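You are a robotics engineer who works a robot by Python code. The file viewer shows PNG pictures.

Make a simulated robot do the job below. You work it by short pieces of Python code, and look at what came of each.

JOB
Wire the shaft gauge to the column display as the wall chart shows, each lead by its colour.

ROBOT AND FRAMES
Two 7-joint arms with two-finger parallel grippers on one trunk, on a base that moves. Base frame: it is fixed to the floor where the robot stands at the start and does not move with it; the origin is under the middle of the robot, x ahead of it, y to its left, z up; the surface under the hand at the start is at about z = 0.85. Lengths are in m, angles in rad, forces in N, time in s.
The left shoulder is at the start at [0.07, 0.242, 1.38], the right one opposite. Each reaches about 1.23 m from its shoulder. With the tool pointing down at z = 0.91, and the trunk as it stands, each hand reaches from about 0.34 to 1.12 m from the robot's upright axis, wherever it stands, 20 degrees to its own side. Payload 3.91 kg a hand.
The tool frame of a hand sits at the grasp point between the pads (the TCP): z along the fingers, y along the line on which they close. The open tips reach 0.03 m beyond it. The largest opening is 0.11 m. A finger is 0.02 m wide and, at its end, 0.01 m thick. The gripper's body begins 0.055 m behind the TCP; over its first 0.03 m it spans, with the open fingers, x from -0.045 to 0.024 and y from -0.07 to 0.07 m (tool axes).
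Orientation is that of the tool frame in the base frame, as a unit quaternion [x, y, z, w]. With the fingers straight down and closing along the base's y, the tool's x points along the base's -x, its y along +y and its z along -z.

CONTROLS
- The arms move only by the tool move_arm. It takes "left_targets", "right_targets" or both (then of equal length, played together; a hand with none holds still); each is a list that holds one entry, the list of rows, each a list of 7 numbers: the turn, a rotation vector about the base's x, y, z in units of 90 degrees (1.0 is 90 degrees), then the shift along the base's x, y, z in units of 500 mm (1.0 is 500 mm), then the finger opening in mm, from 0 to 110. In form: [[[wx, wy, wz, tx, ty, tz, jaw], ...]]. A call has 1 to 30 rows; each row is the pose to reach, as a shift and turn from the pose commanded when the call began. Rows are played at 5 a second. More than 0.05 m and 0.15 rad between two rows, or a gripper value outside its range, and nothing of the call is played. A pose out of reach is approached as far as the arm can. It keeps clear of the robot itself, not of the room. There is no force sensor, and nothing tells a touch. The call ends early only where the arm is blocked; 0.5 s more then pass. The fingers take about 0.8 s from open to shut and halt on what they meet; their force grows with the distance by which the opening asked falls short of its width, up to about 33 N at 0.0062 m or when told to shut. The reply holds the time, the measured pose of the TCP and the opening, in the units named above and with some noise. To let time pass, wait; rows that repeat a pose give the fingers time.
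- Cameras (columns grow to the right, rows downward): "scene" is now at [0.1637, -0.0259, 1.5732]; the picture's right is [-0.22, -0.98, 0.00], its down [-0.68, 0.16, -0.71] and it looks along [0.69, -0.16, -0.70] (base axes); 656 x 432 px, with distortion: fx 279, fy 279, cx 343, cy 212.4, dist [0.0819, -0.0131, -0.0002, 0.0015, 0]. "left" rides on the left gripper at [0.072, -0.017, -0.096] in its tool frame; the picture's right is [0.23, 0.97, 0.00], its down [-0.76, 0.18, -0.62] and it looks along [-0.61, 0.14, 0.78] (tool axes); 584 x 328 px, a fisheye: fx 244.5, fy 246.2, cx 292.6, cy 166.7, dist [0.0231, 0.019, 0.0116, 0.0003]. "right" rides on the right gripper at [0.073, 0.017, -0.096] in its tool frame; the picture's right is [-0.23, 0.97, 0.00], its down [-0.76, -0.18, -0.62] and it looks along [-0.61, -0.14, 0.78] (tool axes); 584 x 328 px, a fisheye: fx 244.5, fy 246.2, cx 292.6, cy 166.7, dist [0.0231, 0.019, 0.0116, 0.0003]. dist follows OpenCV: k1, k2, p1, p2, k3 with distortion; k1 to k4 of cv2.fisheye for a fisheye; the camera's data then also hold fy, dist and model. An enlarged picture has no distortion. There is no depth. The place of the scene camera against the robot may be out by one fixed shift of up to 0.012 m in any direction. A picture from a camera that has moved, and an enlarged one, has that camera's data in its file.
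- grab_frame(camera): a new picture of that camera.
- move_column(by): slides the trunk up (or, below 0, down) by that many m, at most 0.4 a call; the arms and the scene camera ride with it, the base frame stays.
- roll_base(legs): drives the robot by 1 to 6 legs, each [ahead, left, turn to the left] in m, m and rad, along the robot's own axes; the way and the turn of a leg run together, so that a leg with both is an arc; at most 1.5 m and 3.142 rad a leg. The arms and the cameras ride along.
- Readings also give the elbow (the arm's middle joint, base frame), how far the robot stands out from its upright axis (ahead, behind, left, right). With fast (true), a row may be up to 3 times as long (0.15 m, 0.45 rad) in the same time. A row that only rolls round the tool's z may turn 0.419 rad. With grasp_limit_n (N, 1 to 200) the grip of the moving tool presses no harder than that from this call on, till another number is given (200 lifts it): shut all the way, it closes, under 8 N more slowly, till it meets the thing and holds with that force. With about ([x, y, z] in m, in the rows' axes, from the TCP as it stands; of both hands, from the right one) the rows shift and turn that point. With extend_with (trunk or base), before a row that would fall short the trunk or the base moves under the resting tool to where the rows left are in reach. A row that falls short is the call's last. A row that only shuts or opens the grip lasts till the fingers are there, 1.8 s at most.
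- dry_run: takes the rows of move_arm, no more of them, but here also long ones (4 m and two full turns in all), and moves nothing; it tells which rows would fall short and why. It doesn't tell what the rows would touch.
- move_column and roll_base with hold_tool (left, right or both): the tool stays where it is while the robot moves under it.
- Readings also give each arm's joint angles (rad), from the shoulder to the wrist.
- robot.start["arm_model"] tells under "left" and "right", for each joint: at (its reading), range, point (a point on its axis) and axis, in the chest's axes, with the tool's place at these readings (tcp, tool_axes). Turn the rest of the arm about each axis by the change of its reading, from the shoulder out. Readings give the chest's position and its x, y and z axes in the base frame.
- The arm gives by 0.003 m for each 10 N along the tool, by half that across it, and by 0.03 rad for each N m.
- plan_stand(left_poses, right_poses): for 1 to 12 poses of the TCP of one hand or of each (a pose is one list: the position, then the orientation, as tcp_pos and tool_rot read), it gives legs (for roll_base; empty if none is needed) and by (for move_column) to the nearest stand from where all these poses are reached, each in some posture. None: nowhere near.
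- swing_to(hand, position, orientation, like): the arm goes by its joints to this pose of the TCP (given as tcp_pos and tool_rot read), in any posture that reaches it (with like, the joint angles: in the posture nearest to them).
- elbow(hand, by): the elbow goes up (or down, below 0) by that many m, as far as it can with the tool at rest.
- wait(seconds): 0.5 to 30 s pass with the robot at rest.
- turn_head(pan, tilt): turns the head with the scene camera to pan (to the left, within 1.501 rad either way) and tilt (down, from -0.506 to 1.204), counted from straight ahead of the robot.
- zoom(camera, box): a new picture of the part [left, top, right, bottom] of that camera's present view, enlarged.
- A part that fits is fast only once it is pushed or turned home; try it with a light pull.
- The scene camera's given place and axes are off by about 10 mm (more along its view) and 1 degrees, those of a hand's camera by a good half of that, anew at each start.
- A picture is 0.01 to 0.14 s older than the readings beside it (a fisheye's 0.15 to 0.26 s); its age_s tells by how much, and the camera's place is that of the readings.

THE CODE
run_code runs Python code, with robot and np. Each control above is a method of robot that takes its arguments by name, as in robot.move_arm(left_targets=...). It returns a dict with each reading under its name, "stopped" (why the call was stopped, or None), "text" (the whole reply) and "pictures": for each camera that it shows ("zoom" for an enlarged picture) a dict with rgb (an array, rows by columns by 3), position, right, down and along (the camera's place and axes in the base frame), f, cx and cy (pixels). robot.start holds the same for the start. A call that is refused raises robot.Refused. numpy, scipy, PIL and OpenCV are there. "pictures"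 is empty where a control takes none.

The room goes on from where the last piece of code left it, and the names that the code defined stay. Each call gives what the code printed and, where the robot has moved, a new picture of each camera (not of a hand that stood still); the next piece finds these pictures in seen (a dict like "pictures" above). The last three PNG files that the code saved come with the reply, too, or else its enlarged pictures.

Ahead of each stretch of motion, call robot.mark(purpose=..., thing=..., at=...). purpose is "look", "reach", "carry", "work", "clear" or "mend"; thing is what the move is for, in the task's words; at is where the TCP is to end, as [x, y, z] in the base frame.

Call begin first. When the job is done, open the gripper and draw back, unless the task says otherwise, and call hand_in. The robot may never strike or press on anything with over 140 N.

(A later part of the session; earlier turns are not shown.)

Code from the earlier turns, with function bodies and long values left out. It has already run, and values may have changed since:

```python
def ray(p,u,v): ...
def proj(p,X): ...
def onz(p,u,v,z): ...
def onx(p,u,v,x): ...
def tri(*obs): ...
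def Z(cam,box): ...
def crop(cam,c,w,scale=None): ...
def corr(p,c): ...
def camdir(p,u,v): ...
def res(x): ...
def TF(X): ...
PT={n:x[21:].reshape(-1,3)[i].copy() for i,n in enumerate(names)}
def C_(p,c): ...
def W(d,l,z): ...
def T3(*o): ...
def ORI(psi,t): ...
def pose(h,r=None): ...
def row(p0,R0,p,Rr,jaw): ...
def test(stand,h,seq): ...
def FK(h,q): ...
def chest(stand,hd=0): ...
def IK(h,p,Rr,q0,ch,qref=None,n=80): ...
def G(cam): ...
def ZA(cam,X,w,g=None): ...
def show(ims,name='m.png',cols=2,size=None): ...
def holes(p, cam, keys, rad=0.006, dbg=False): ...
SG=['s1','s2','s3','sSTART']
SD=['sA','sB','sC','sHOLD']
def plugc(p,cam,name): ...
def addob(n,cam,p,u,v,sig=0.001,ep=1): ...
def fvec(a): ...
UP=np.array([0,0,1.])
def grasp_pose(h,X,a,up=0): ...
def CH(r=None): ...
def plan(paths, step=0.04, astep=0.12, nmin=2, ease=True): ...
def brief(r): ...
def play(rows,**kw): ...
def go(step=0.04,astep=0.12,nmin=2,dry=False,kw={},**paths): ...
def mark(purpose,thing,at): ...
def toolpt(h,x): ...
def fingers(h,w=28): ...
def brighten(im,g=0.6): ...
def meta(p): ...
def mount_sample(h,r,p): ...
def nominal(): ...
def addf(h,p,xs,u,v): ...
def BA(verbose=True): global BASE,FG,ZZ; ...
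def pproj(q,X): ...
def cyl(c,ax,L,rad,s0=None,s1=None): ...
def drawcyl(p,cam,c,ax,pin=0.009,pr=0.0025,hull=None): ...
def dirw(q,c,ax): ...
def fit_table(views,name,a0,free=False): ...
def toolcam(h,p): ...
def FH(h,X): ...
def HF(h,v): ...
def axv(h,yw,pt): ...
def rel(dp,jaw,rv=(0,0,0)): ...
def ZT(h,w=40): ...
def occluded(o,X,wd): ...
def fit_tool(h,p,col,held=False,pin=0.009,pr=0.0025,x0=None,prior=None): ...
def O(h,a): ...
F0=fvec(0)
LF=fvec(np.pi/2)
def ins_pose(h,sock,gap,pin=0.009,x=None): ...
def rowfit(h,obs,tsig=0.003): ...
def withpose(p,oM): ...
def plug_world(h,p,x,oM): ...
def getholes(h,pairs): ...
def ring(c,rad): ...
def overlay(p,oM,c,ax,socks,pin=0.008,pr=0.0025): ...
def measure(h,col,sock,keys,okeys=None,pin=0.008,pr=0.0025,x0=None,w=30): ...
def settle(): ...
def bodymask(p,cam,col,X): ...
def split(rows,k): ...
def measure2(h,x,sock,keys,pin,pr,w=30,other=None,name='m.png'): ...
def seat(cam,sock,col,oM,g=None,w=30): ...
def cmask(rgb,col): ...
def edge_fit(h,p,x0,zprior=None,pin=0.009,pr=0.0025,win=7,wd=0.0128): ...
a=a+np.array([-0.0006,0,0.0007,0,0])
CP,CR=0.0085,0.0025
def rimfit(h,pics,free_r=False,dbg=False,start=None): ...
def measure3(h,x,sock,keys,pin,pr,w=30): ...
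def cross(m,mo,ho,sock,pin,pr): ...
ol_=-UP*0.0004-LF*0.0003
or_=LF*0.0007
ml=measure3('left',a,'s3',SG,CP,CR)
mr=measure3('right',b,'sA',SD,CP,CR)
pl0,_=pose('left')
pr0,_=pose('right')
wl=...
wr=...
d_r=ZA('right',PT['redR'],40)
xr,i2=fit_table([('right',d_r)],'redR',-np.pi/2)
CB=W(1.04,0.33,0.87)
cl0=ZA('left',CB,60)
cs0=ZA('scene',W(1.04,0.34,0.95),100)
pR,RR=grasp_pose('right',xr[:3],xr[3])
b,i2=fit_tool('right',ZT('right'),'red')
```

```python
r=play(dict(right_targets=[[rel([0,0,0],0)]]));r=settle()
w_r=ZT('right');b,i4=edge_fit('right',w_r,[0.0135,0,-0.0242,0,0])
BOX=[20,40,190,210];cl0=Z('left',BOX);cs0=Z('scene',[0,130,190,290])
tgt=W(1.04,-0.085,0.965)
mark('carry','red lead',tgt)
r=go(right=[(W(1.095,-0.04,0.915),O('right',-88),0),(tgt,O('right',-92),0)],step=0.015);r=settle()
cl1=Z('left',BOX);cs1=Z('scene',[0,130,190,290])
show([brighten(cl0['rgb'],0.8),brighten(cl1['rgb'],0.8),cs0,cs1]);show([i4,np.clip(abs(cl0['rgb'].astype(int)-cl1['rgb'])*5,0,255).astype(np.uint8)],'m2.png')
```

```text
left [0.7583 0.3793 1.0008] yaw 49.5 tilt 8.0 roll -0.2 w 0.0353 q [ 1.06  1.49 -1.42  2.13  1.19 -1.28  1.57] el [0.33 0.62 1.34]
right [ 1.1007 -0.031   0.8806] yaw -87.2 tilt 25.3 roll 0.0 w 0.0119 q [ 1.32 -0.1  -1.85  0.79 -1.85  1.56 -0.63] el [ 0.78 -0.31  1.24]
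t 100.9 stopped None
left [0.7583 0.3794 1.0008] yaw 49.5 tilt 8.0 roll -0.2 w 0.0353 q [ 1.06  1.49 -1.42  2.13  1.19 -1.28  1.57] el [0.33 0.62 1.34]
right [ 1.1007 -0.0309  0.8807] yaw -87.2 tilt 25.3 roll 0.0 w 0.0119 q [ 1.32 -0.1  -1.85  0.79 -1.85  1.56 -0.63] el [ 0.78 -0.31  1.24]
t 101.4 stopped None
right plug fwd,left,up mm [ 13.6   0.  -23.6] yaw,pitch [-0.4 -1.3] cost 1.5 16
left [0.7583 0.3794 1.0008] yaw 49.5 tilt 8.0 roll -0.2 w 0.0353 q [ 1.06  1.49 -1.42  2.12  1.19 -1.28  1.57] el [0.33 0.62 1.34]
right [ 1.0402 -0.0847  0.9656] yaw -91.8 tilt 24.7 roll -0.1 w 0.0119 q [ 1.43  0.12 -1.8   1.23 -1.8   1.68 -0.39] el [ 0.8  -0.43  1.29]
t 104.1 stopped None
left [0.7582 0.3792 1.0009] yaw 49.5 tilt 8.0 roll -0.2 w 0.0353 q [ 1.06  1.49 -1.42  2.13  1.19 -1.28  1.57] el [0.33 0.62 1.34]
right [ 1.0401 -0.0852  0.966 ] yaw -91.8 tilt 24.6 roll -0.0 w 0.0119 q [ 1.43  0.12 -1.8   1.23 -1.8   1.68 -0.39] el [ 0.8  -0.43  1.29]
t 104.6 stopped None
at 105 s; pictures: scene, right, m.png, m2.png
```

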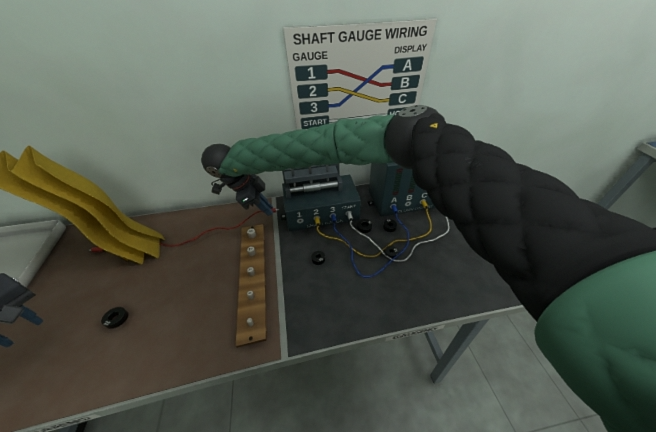

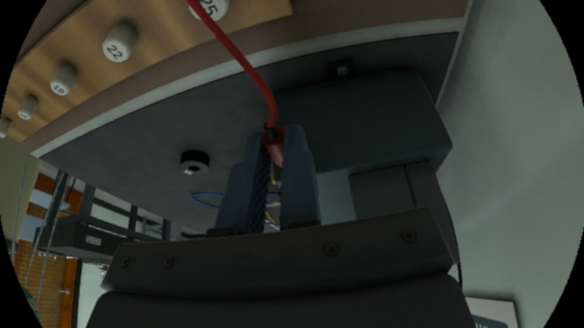

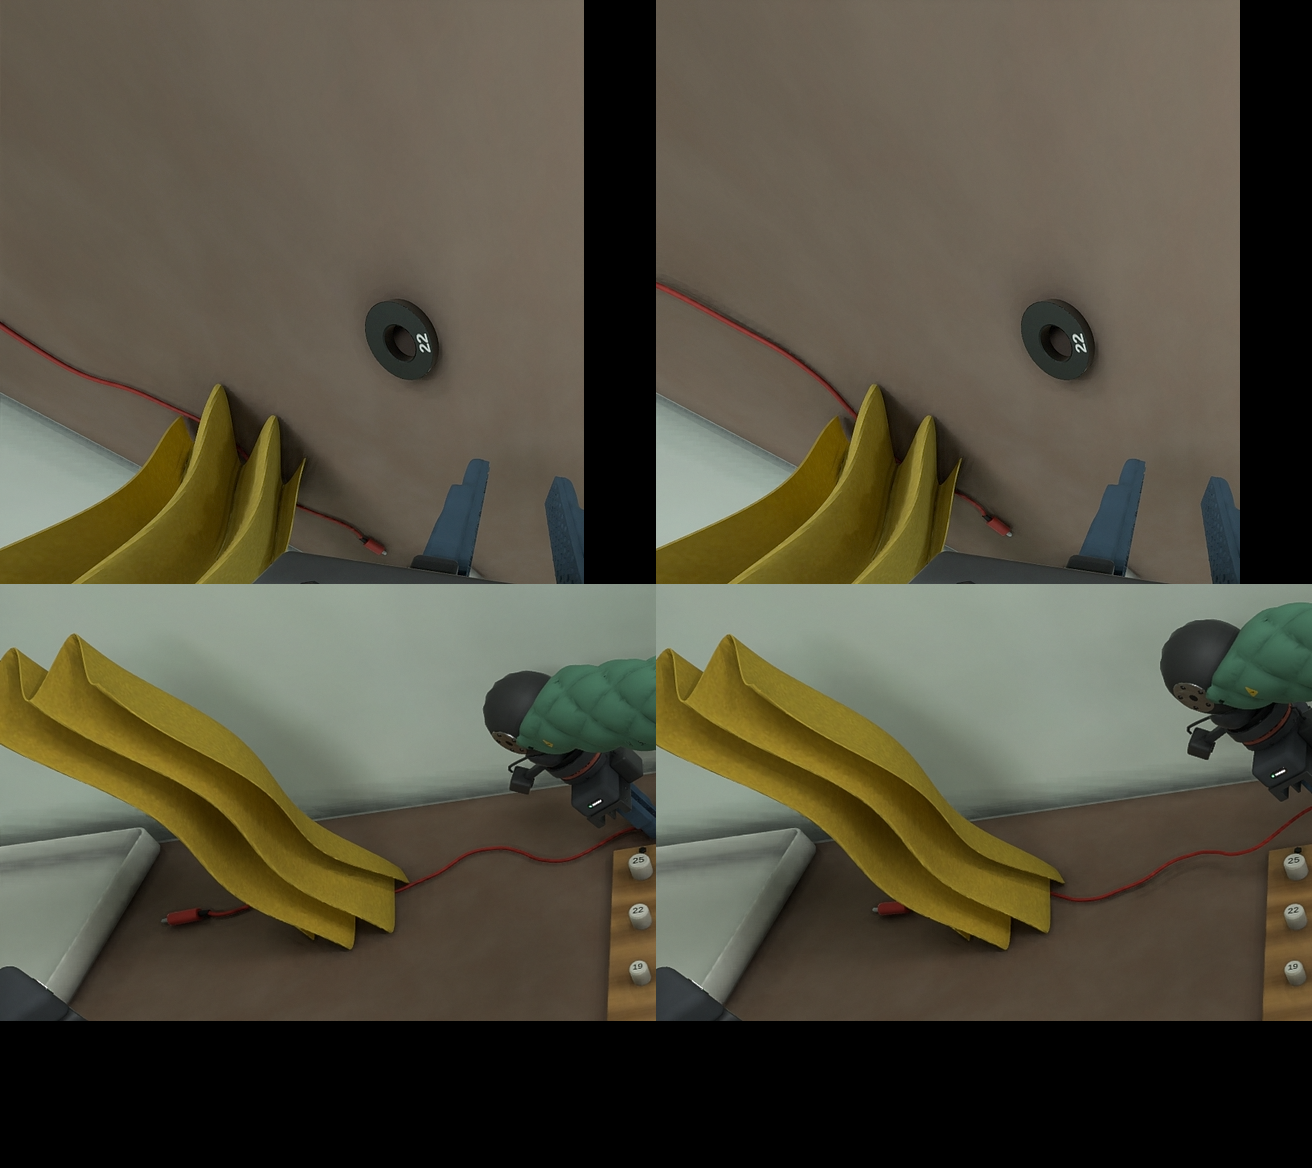

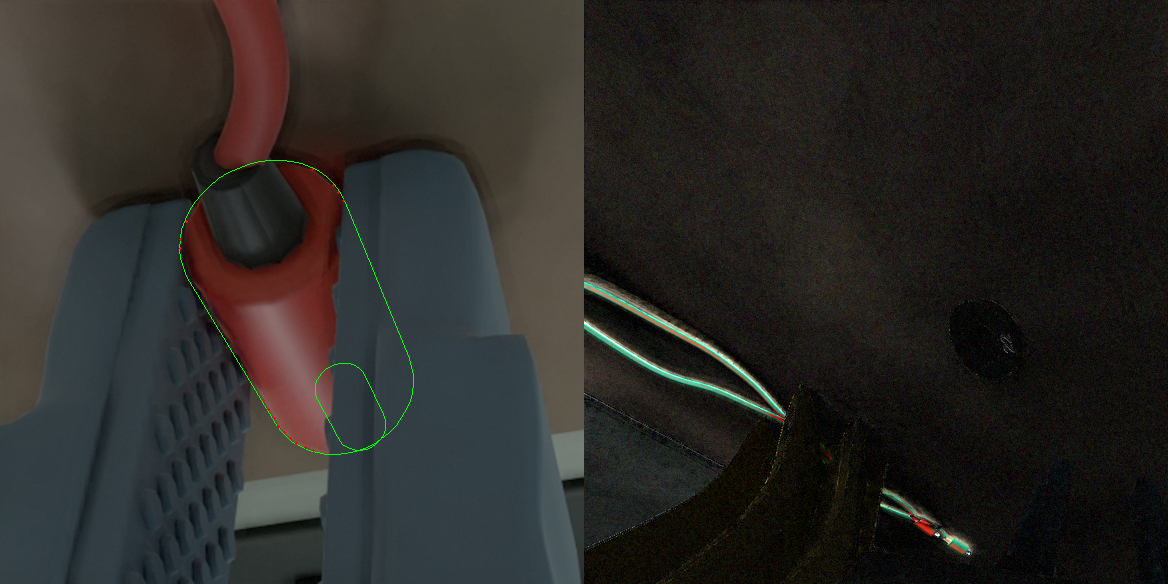

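```python
tgt=W(0.985,-0.135,1.015)
mark('carry','red lead',tgt)
r=go(right=[(tgt,O('right',-95),0)],step=0.012);r=settle()
cl2=Z('left',BOX);cs2=Z('scene',[0,130,190,290])
show([brighten(cl2['rgb'],0.8),np.clip(abs(cl0['rgb'].astype(int)-cl2['rgb'])*5,0,255).astype(np.uint8),cs2,brighten(ZA('left',W(1.07,0.33,0.855),30)['rgb'])])
```

```text
left [0.7583 0.3794 1.0008] yaw 49.5 tilt 8.0 roll -0.2 w 0.0353 q [ 1.06  1.49 -1.42  2.12  1.19 -1.28  1.57] el [0.33 0.62 1.34]
right [ 0.9844 -0.134   1.0152] yaw -94.9 tilt 25.0 roll 0.2 w 0.0123 q [ 1.48  0.26 -1.78  1.48 -1.76  1.74 -0.24] el [ 0.79 -0.51  1.32]
t 106.9 stopped None
left [0.7582 0.3792 1.0008] yaw 49.5 tilt 8.0 roll -0.2 w 0.0353 q [ 1.06  1.49 -1.42  2.12  1.19 -1.28  1.57] el [0.33 0.62 1.34]
right [ 0.9843 -0.1341  1.0152] yaw -94.9 tilt 25.0 roll 0.2 w 0.0123 q [ 1.48  0.26 -1.78  1.48 -1.76  1.74 -0.24] el [ 0.79 -0.51  1.32]
t 107.4 stopped None
at 107 s; pictures: scene, right, m.png
```

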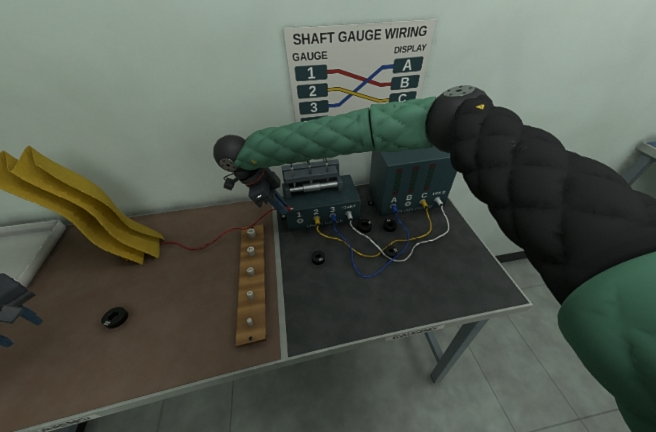

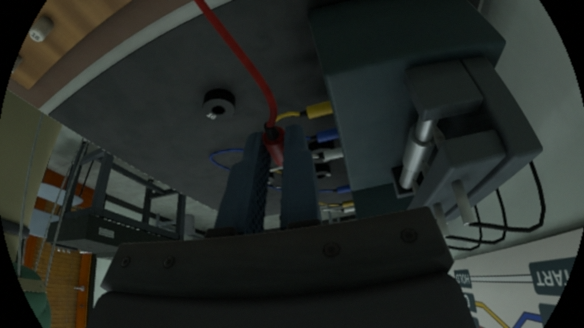

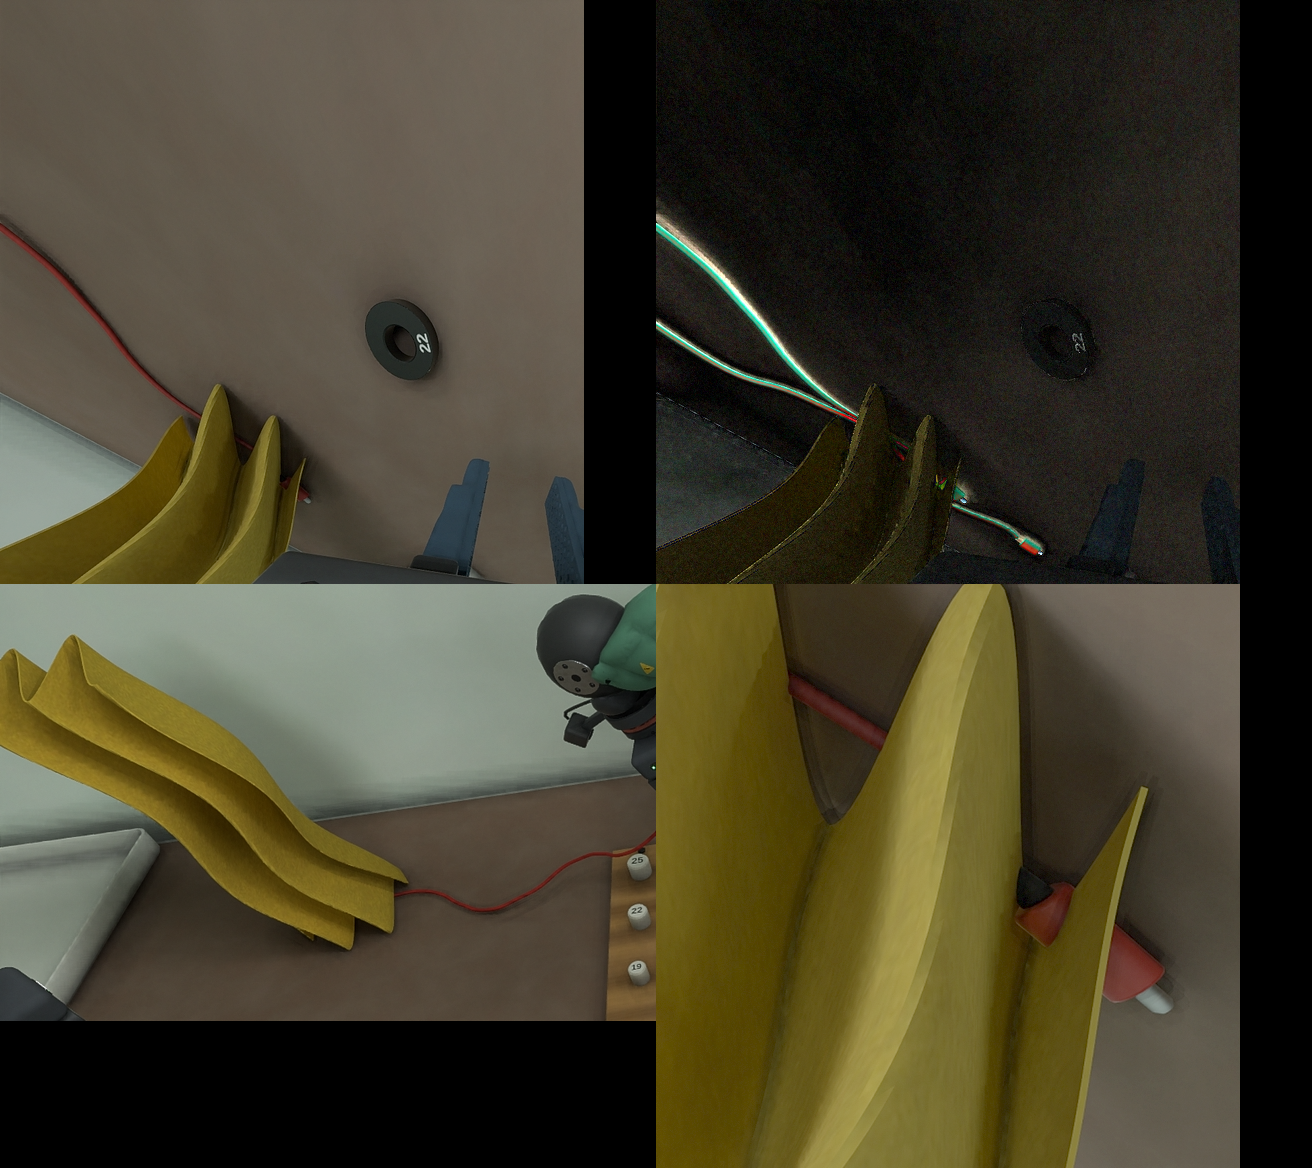

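```python
tgt=W(0.81,-0.285,1.07)
mark('carry','red lead',tgt)
r=go(right=[(tgt,O('right',-92),0)],step=0.018);r=settle()
cl3=Z('left',BOX);cs3=Z('scene',[110,170,290,290])
show([brighten(cl3['rgb'],0.8),np.clip(abs(cl0['rgb'].astype(int)-cl3['rgb'])*5,0,255).astype(np.uint8),cs3])
```

```text
left [0.7583 0.3795 1.0008] yaw 49.5 tilt 8.0 roll -0.2 w 0.0353 q [ 1.15  1.49 -1.51  2.12  1.2  -1.27  1.57] el [0.33 0.62 1.34]
right [ 0.8096 -0.2855  1.071 ] yaw -92.2 tilt 25.1 roll -0.3 w 0.0123 q [ 1.6   0.62 -1.87  2.08 -1.71  1.75 -0.05] el [ 0.72 -0.69  1.38]
t 111.0 stopped None
left [0.7582 0.3793 1.0008] yaw 49.5 tilt 8.0 roll -0.2 w 0.0353 q [ 1.15  1.49 -1.51  2.12  1.2  -1.27  1.57] el [0.33 0.62 1.34]
right [ 0.8097 -0.2854  1.0709] yaw -92.2 tilt 25.1 roll -0.3 w 0.0123 q [ 1.6   0.62 -1.87  2.08 -1.71  1.75 -0.05] el [ 0.72 -0.68  1.38]
t 111.6 stopped None
at 112 s; pictures: scene, right, m.png
```

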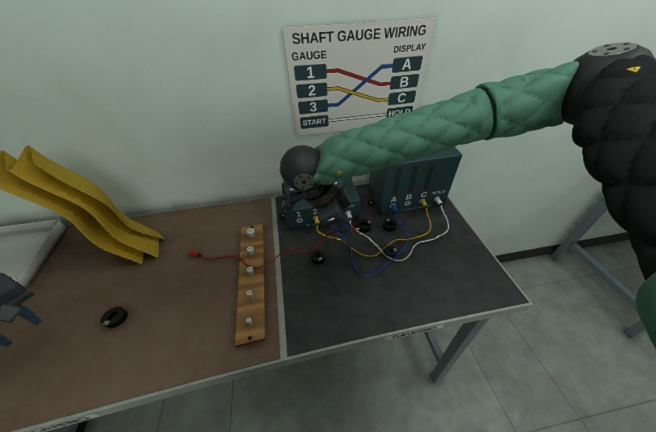

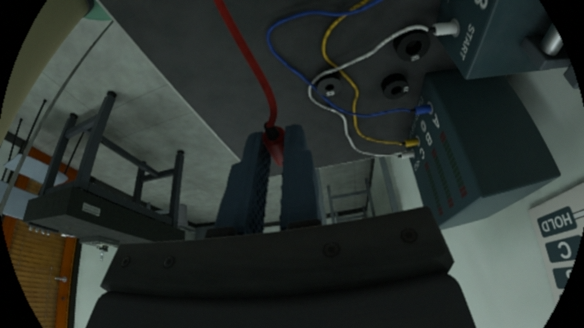

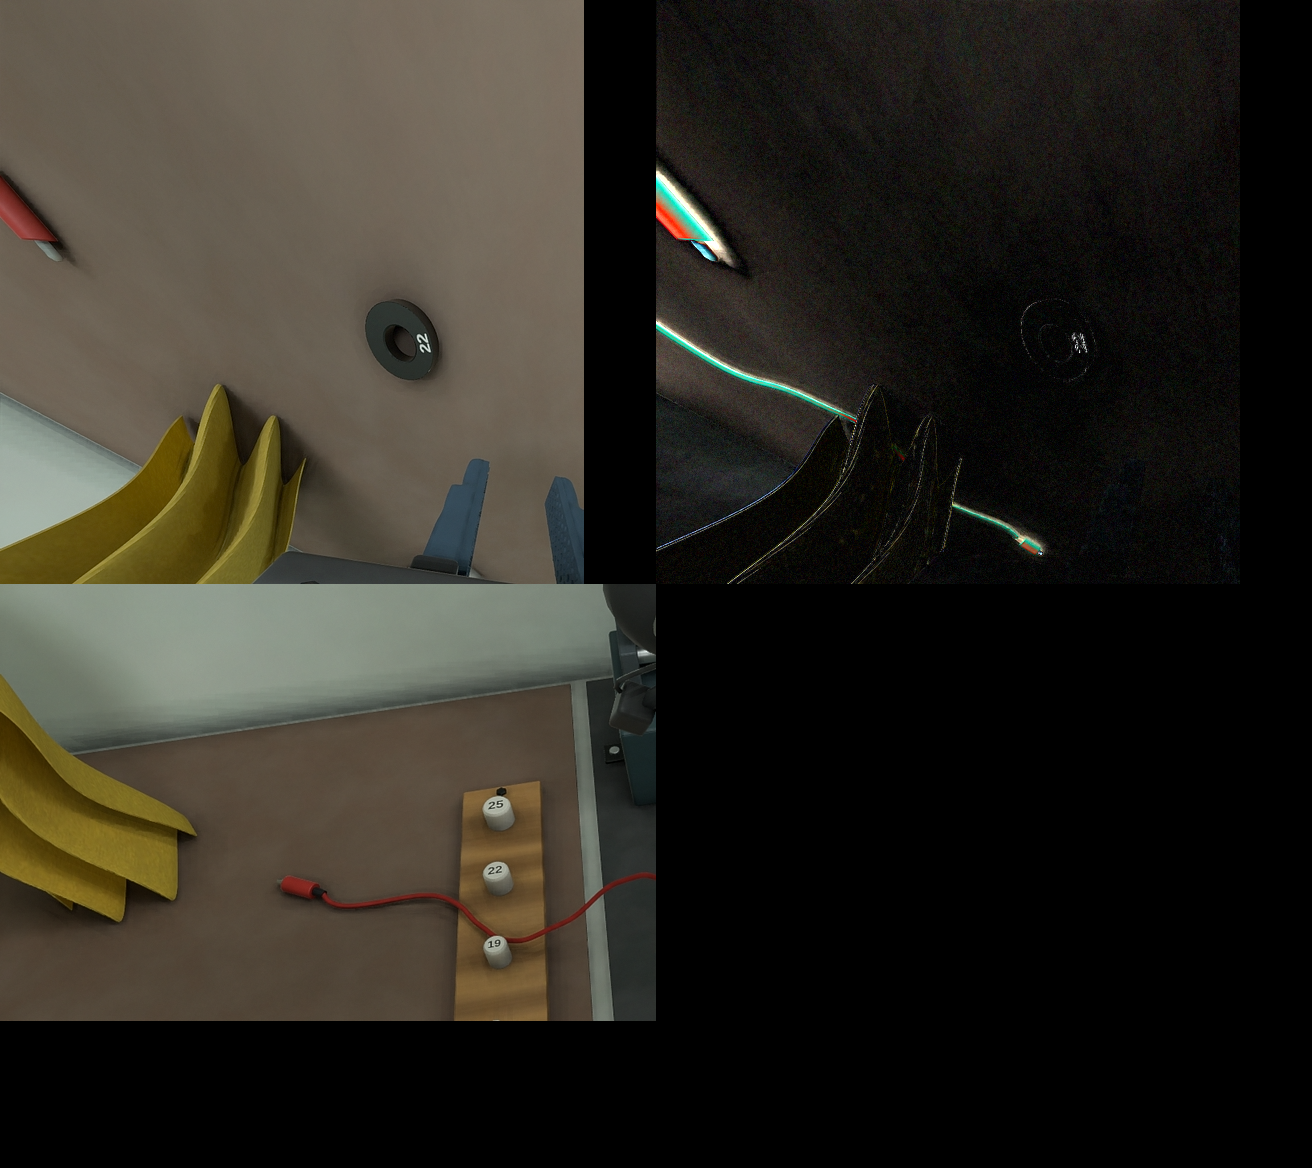

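```python
q=C_(cs3,'scene');PT['redL']=onz(q,298,303,0.8566);v=TF(onz(q,280,298,0.8566)-onz(q,320,307,0.8566));a0=np.arctan2(v[1],v[0]);print(TF(PT['redL']),np.degrees(a0))
ps=ZA('scene',PT['redL'],28);pl_=ZA('left',PT['redL'],22)
xs,i1=fit_table([('scene',ps)],'redL',a0);xl,i2=fit_table([('left',pl_)],'redL',a0);show(i1+i2)
```

```text
[0.9851 0.1434 0.8566] 62.99775942485995
redL [0.9845 0.1414 0.8566] heading 60.0 L 0.0277 r 0.0068 cost 16.6
redL [0.9811 0.1496 0.8566] heading 6.4 L 0.0277 r 0.0068 cost 724.1
at 112 s; pictures: m.png
```

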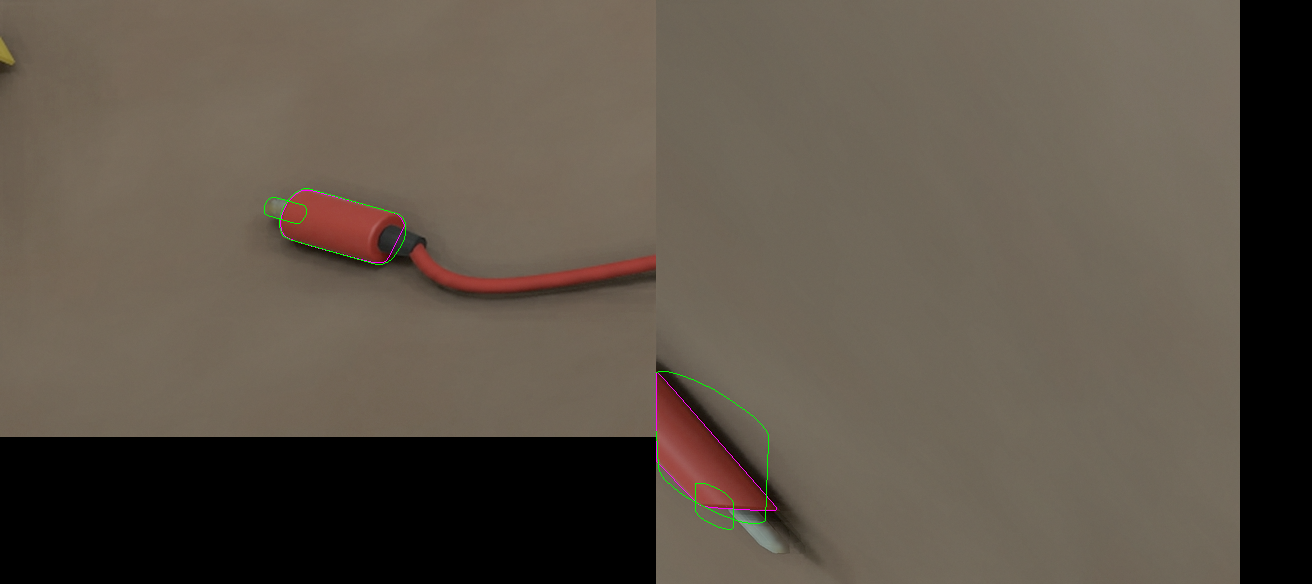

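```python
PT['redL']=xs[:3].copy()
pL,RL=grasp_pose('left',xs[:3],xs[3],0.04)
wl=[(W(0.87,0.2,0.99),O('left',56),36),(pL,RL,34)]
mark('reach','red lead',pL)
r=go(left=wl,step=0.035);r=settle()
d_l=ZA('left',PT['redL'],45);xl,i1=fit_table([('left',d_l)],'redL',xs[3]);show(i1,cols=1)
```

```text
left [0.9838 0.1355 0.9225] yaw 60.1 tilt 7.9 roll 0.2 w 0.0346 q [ 1.16  0.84 -1.48  1.69  1.13 -1.43  1.94] el [0.62 0.46 1.22]
right [ 0.8097 -0.2854  1.071 ] yaw -92.2 tilt 25.1 roll -0.3 w 0.0123 q [ 1.6   0.62 -1.87  2.09 -1.72  1.75 -0.04] el [ 0.72 -0.68  1.38]
t 114.8 stopped None
left [0.9839 0.1356 0.9225] yaw 60.1 tilt 8.0 roll 0.3 w 0.0346 q [ 1.16  0.84 -1.48  1.69  1.13 -1.44  1.94] el [0.62 0.46 1.22]
right [ 0.81   -0.2855  1.0708] yaw -92.2 tilt 25.1 roll -0.3 w 0.0123 q [ 1.6   0.62 -1.87  2.09 -1.72  1.75 -0.04] el [ 0.72 -0.68  1.38]
t 115.3 stopped None
redL [0.9868 0.143  0.8566] heading 60.5 L 0.0277 r 0.0069 cost 8.7
at 115 s; pictures: scene, left, m.png
```

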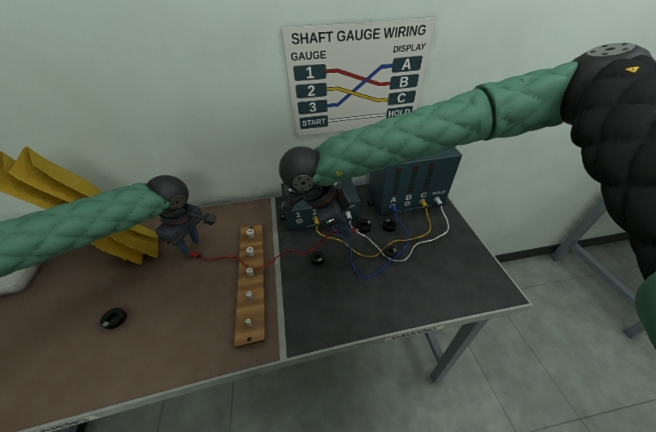

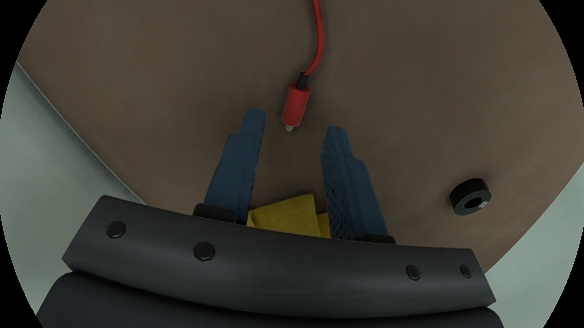

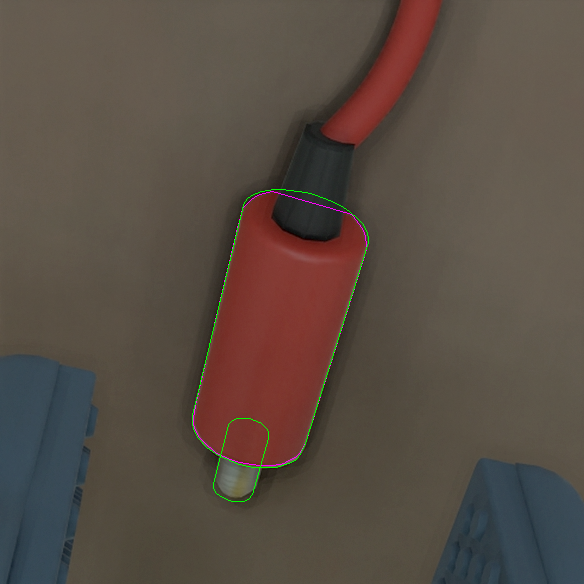

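```python
HOFF=0.0243
pL,RL=grasp_pose('left',xl[:3],xl[3]);mark('reach','red lead',pL)
rows=plan(dict(left=[(pL,RL,25)]),0.015);last=rows['left_targets'][0][-1]
rows['left_targets'][0].append(last[:6]+[0.0])
r=play(rows);r=settle();print(TF(pL))
w_l=ZT('left');a0_,i0=fit_tool('left',w_l,'red',True);a,i3=edge_fit('left',w_l,a0_)
b2,i4=edge_fit('right',ZT('right'),b)
show([i0,i3,i4])
```

```text
left [0.982  0.137  0.8814] yaw 60.7 tilt 8.2 roll -0.3 w 0.0126 q [ 1.11  0.82 -1.49  1.66  1.08 -1.39  1.95] el [0.61 0.46 1.2 ]
right [ 0.8099 -0.2853  1.0708] yaw -92.2 tilt 25.1 roll -0.3 w 0.0123 q [ 1.6   0.62 -1.87  2.09 -1.72  1.75 -0.04] el [ 0.72 -0.68  1.38]
t 117.1 stopped None
left [0.982  0.1369 0.8814] yaw 60.7 tilt 8.2 roll -0.3 w 0.0126 q [ 1.11  0.82 -1.49  1.66  1.08 -1.39  1.95] el [0.61 0.46 1.2 ]
right [ 0.8098 -0.2854  1.0708] yaw -92.2 tilt 25.1 roll -0.3 w 0.0123 q [ 1.6   0.62 -1.87  2.09 -1.72  1.75 -0.04] el [ 0.72 -0.68  1.38]
t 117.6 stopped None
[0.9834 0.1369 0.8809]
left plug fwd,left,up mm [  8.2   0.3 -26.1] yaw,pitch [ 0.2 -0.8] cost 1.3 22
left plug fwd,left,up mm [  7.7   0.2 -25.2] yaw,pitch [ 0.6 -0.5] cost 3.5 21
right plug fwd,left,up mm [ 15.2  -0.2 -24.6] yaw,pitch [-0.2 -0.7] cost 2.0 21
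at 118 s; pictures: scene, left, m.png
```

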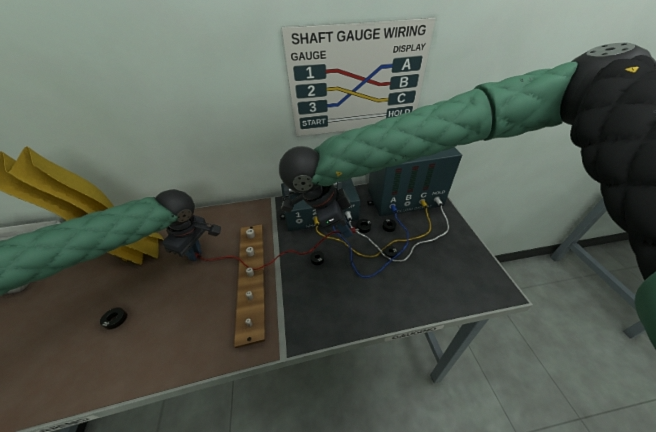

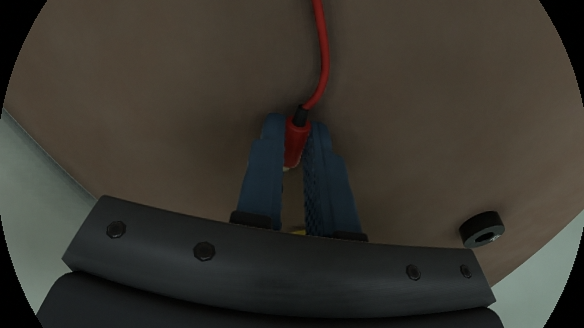

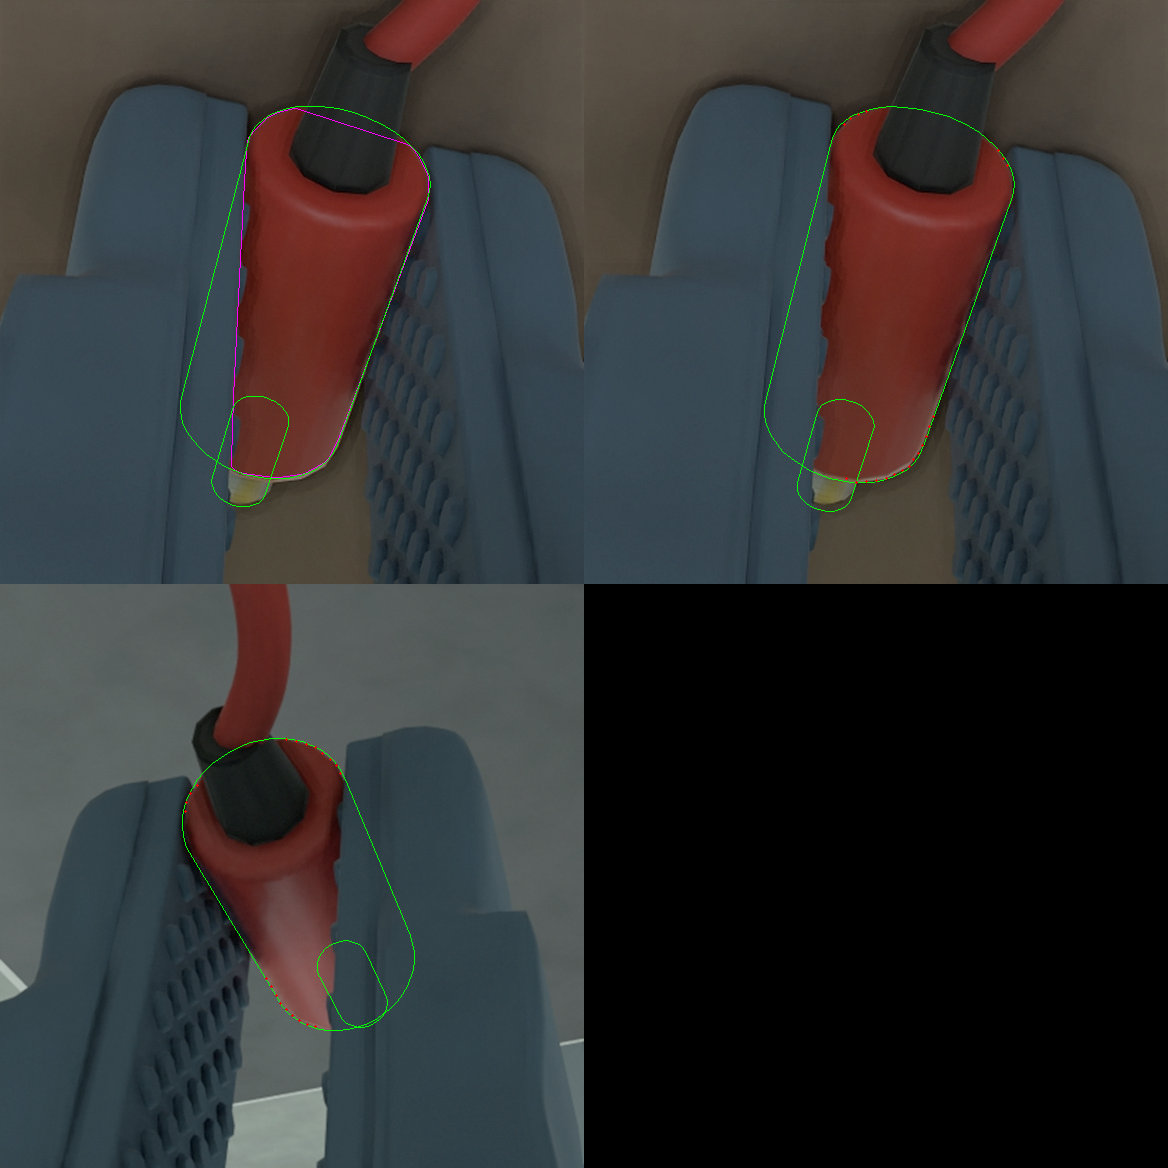

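```python
a=np.array([0.0073,0.0001,-0.0247,0.004,-0.006]);b=np.array([0.0147,-0.0001,-0.0243,-0.003,-0.012])
pIL=ins_pose('left','s1',0.008,CP,a)+UP*0.0012;pIR=ins_pose('right','sB',0.008,CP,b)+UP*0.002+LF*0.001
wl=[(W(0.955,0.115,0.96),O('left',57),0),(W(0.88,-0.02,1.06),O('left',30),0),(W(0.87,-0.165,1.06),O('left',2),0),(W(0.935,-0.186,0.965),O('left',0),0),(pIL,O('left',0),0)]
wr=[(W(0.81,-0.305,1.075),O('right',-82),0),(W(0.825,-0.44,1.08),O('right',-42),0),(W(0.865,-0.55,1.06),O('right',-3),0),(W(0.93,-0.565,0.965),O('right',0),0),(pIR,O('right',0),0)]
go(left=wl,right=wr,step=0.03,dry=True)
mark('carry','red lead',pIL)
r=go(left=wl,right=wr,step=0.03);r=settle();print(TF(pIL),TF(pIR))
ml=measure3('left',a,'s1',SG,CP,CR);mr=measure3('right',b,'sB',SD,CP,CR)
show([ml['ims'][0],mr['ims'][0]])
```

```text
24 rows every row is in reach
left [ 0.9842 -0.1857  0.9168] yaw -0.1 tilt 8.0 roll -0.1 w 0.0126 q [ 1.21  0.41 -1.58  1.59  1.09 -1.37  1.23] el [0.74 0.27 1.2 ]
right [ 0.9776 -0.5667  0.9162] yaw -0.3 tilt 24.9 roll 0.2 w 0.0123 q [ 1.58  1.03 -2.13  1.8  -2.18  0.77 -2.03] el [ 0.57 -0.85  1.36]
t 123.5 stopped None
left [ 0.9842 -0.186   0.9168] yaw -0.1 tilt 8.0 roll -0.1 w 0.0126 q [ 1.21  0.4  -1.58  1.59  1.09 -1.37  1.23] el [0.74 0.27 1.2 ]
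right [ 0.9775 -0.5672  0.916 ] yaw -0.3 tilt 24.8 roll 0.4 w 0.0123 q [ 1.58  1.03 -2.13  1.8  -2.18  0.77 -2.03] el [ 0.57 -0.85  1.36]
t 124.0 stopped None
[ 0.9826 -0.1859  0.919 ] [ 0.9754 -0.5653  0.9194]
left rim fit: shift [-0.3 -0.7 -0. ] rot [-0.05 -0.16  0.09] r 0.01109 cost 7.2 {'s1': 31, 's2': 51, 's3': 54, 'sSTART': 56}
left tip rel socket (d,l,z) mm [-7.  -0.9 -2.5] axis [ 1.     0.005 -0.003]
right rim fit: shift [-0.5  0.4 -1.4] rot [ 0.01 -0.09  0.02] r 0.01106 cost 11.2 {'sA': 53, 'sB': 16, 'sC': 24, 'sHOLD': 56}
right tip rel socket (d,l,z) mm [-6.7 -1.2 -2.6] axis [ 1.    -0.008 -0.015]
at 124 s; pictures: scene, right, left, m.png
```

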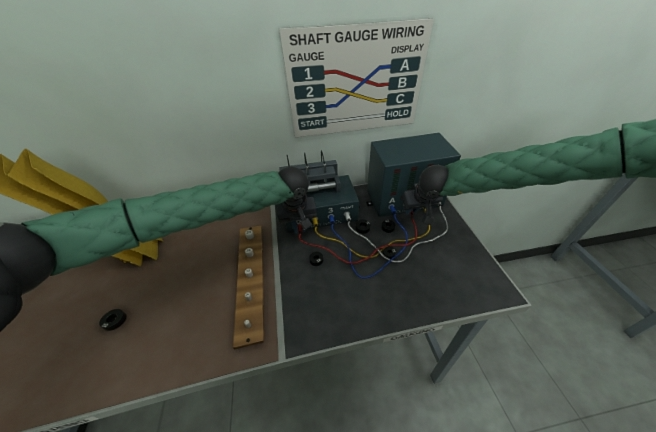

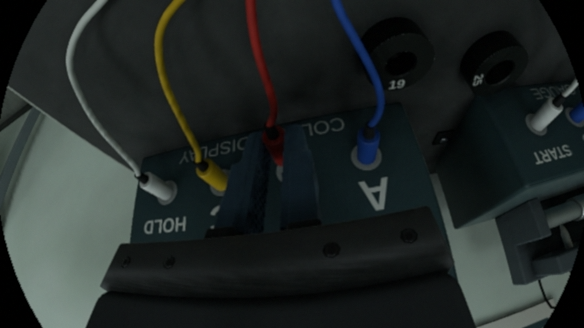

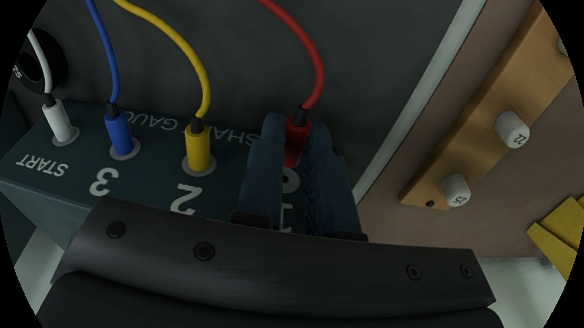

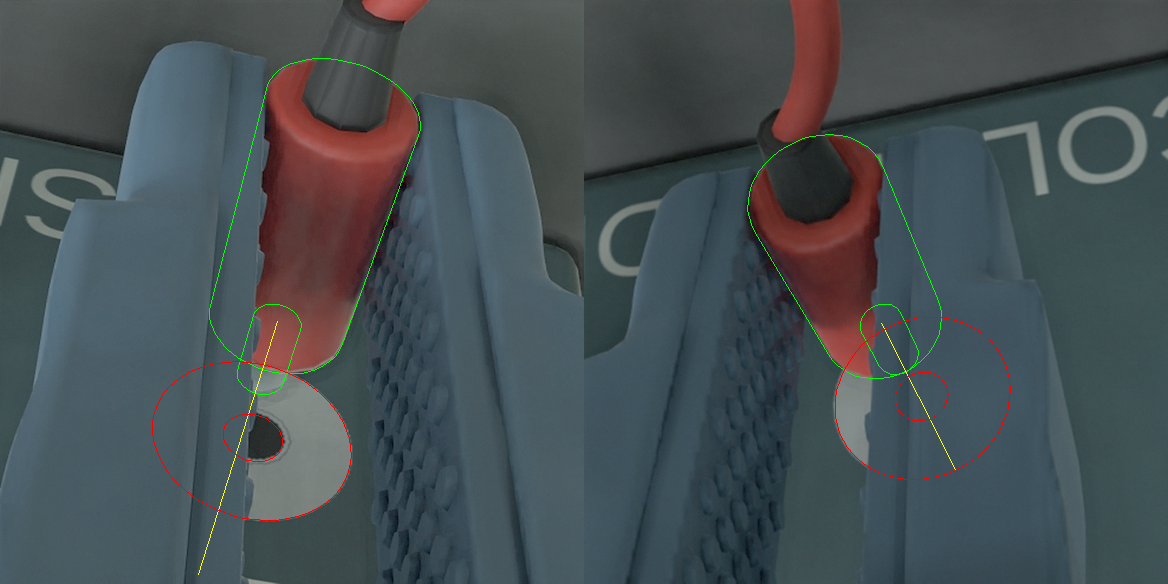

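```python
mark('work','red lead plugs into 1 and B',pIL+F0*0.017)
dl=F0*0.0042+UP*0.0019+LF*0.0007;dr=F0*0.0042+LF*0.001+UP*0.002
r=play(dict(left_targets=[[rel(dl*s,0) for s in (0.55,1)]],right_targets=[[rel(dr*s,0) for s in (0.55,1)]]));r=settle()
ml=measure3('left',a,'s1',SG,CP,CR);mr=measure3('right',b,'sB',SD,CP,CR)
show([ml['ims'][0],mr['ims'][0]])
```

```text
left [ 0.9879 -0.1869  0.9194] yaw -0.1 tilt 8.0 roll -0.1 w 0.0126 q [ 1.21  0.4  -1.58  1.58  1.09 -1.37  1.23] el [0.74 0.27 1.2 ]
right [ 0.9797 -0.5656  0.92  ] yaw -0.3 tilt 24.8 roll 0.4 w 0.0123 q [ 1.58  1.03 -2.13  1.8  -2.17  0.77 -2.03] el [ 0.57 -0.85  1.36]
t 125.2 stopped None
left [ 0.9879 -0.1868  0.9193] yaw -0.1 tilt 8.0 roll -0.1 w 0.0126 q [ 1.21  0.4  -1.58  1.58  1.09 -1.37  1.23] el [0.74 0.27 1.2 ]
right [ 0.9798 -0.5656  0.9199] yaw -0.3 tilt 24.8 roll 0.4 w 0.0123 q [ 1.58  1.03 -2.13  1.8  -2.17  0.77 -2.03] el [ 0.57 -0.85  1.36]
t 125.7 stopped None
left rim fit: shift [-1.3 -0.6 -0.4] rot [-0.12 -0.15  0.05] r 0.01110 cost 7.8 {'s1': 28, 's2': 51, 's3': 54, 'sSTART': 56}
left tip rel socket (d,l,z) mm [-4.  -0.6 -0. ] axis [ 1.     0.004 -0.004]
right rim fit: shift [-1.2 -0.4 -2.2] rot [ 0.07 -0.08  0.07] r 0.01107 cost 9.4 {'sA': 53, 'sB': 17, 'sC': 33, 'sHOLD': 56}
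right tip rel socket (d,l,z) mm [-4.2 -0.4  0.2] axis [ 1.    -0.007 -0.014]
at 126 s; pictures: scene, m.png
```

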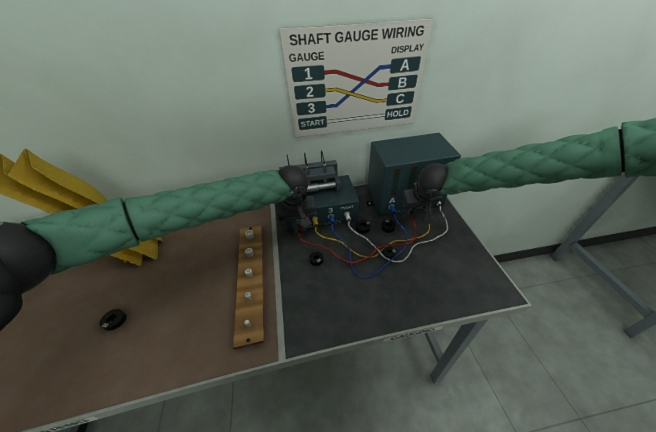

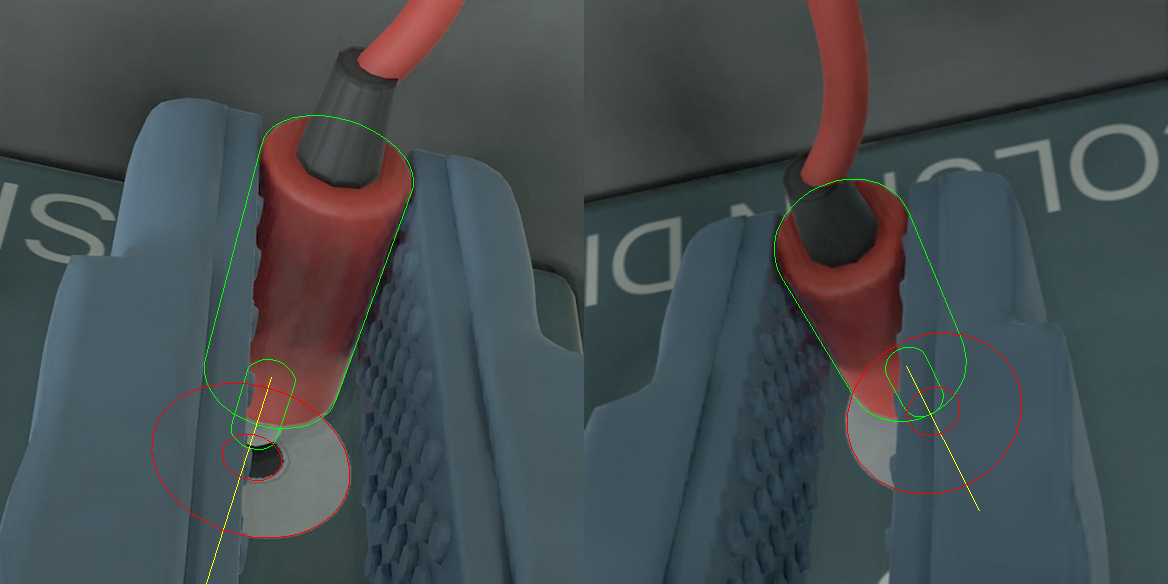

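```python
ol_=LF*0.0005;or_=LF*0.0003
r=play(dict(left_targets=[[rel(ol_+F0*s,0) for s in (0.0025,0.006,0.0095,0.013,0.0165)]],right_targets=[[rel(or_+F0*s,0) for s in (0.0025,0.006,0.0095,0.013,0.0165)]]));r=settle()
ml=measure3('left',a,'s1',SG,CP,CR);mr=measure3('right',b,'sB',SD,CP,CR)
show([ml['ims'][0],mr['ims'][0]])
```

```text
left [ 1.0004 -0.186   0.9188] yaw -0.0 tilt 7.6 roll 0.0 w 0.0126 q [ 1.23  0.39 -1.59  1.54  1.13 -1.36  1.2 ] el [0.74 0.25 1.2 ]
right [ 0.992  -0.5659  0.9209] yaw 0.3 tilt 24.2 roll 0.3 w 0.0121 q [ 1.59  1.   -2.14  1.76 -2.12  0.76 -2.07] el [ 0.58 -0.84  1.36]
t 127.1 stopped None
left [ 1.0004 -0.186   0.9188] yaw -0.0 tilt 7.6 roll 0.0 w 0.0126 q [ 1.23  0.39 -1.59  1.54  1.13 -1.36  1.2 ] el [0.74 0.25 1.2 ]
right [ 0.992  -0.5659  0.9209] yaw 0.3 tilt 24.2 roll 0.3 w 0.0121 q [ 1.59  1.   -2.14  1.76 -2.12  0.76 -2.07] el [ 0.58 -0.84  1.36]
t 127.6 stopped None
left rim fit: shift [-1.3 -1.1 -1. ] rot [ 0.01 -0.18  0.16] r 0.01110 cost 10.4 {'s1': 12, 's2': 51, 's3': 54, 'sSTART': 56}
left tip rel socket (d,l,z) mm [8.3 0.3 0.2] axis [ 1.     0.005 -0.011]
right rim fit: shift [-1.3 -0.2 -1. ] rot [ 0.08 -0.12  0.21] r 0.01107 cost 10.8 {'sA': 53, 'sB': 9, 'sC': 52, 'sHOLD': 56}
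right tip rel socket (d,l,z) mm [7.8 0.1 0.4] axis [ 1.     0.003 -0.025]
at 128 s; pictures: scene, right, left, m.png
```

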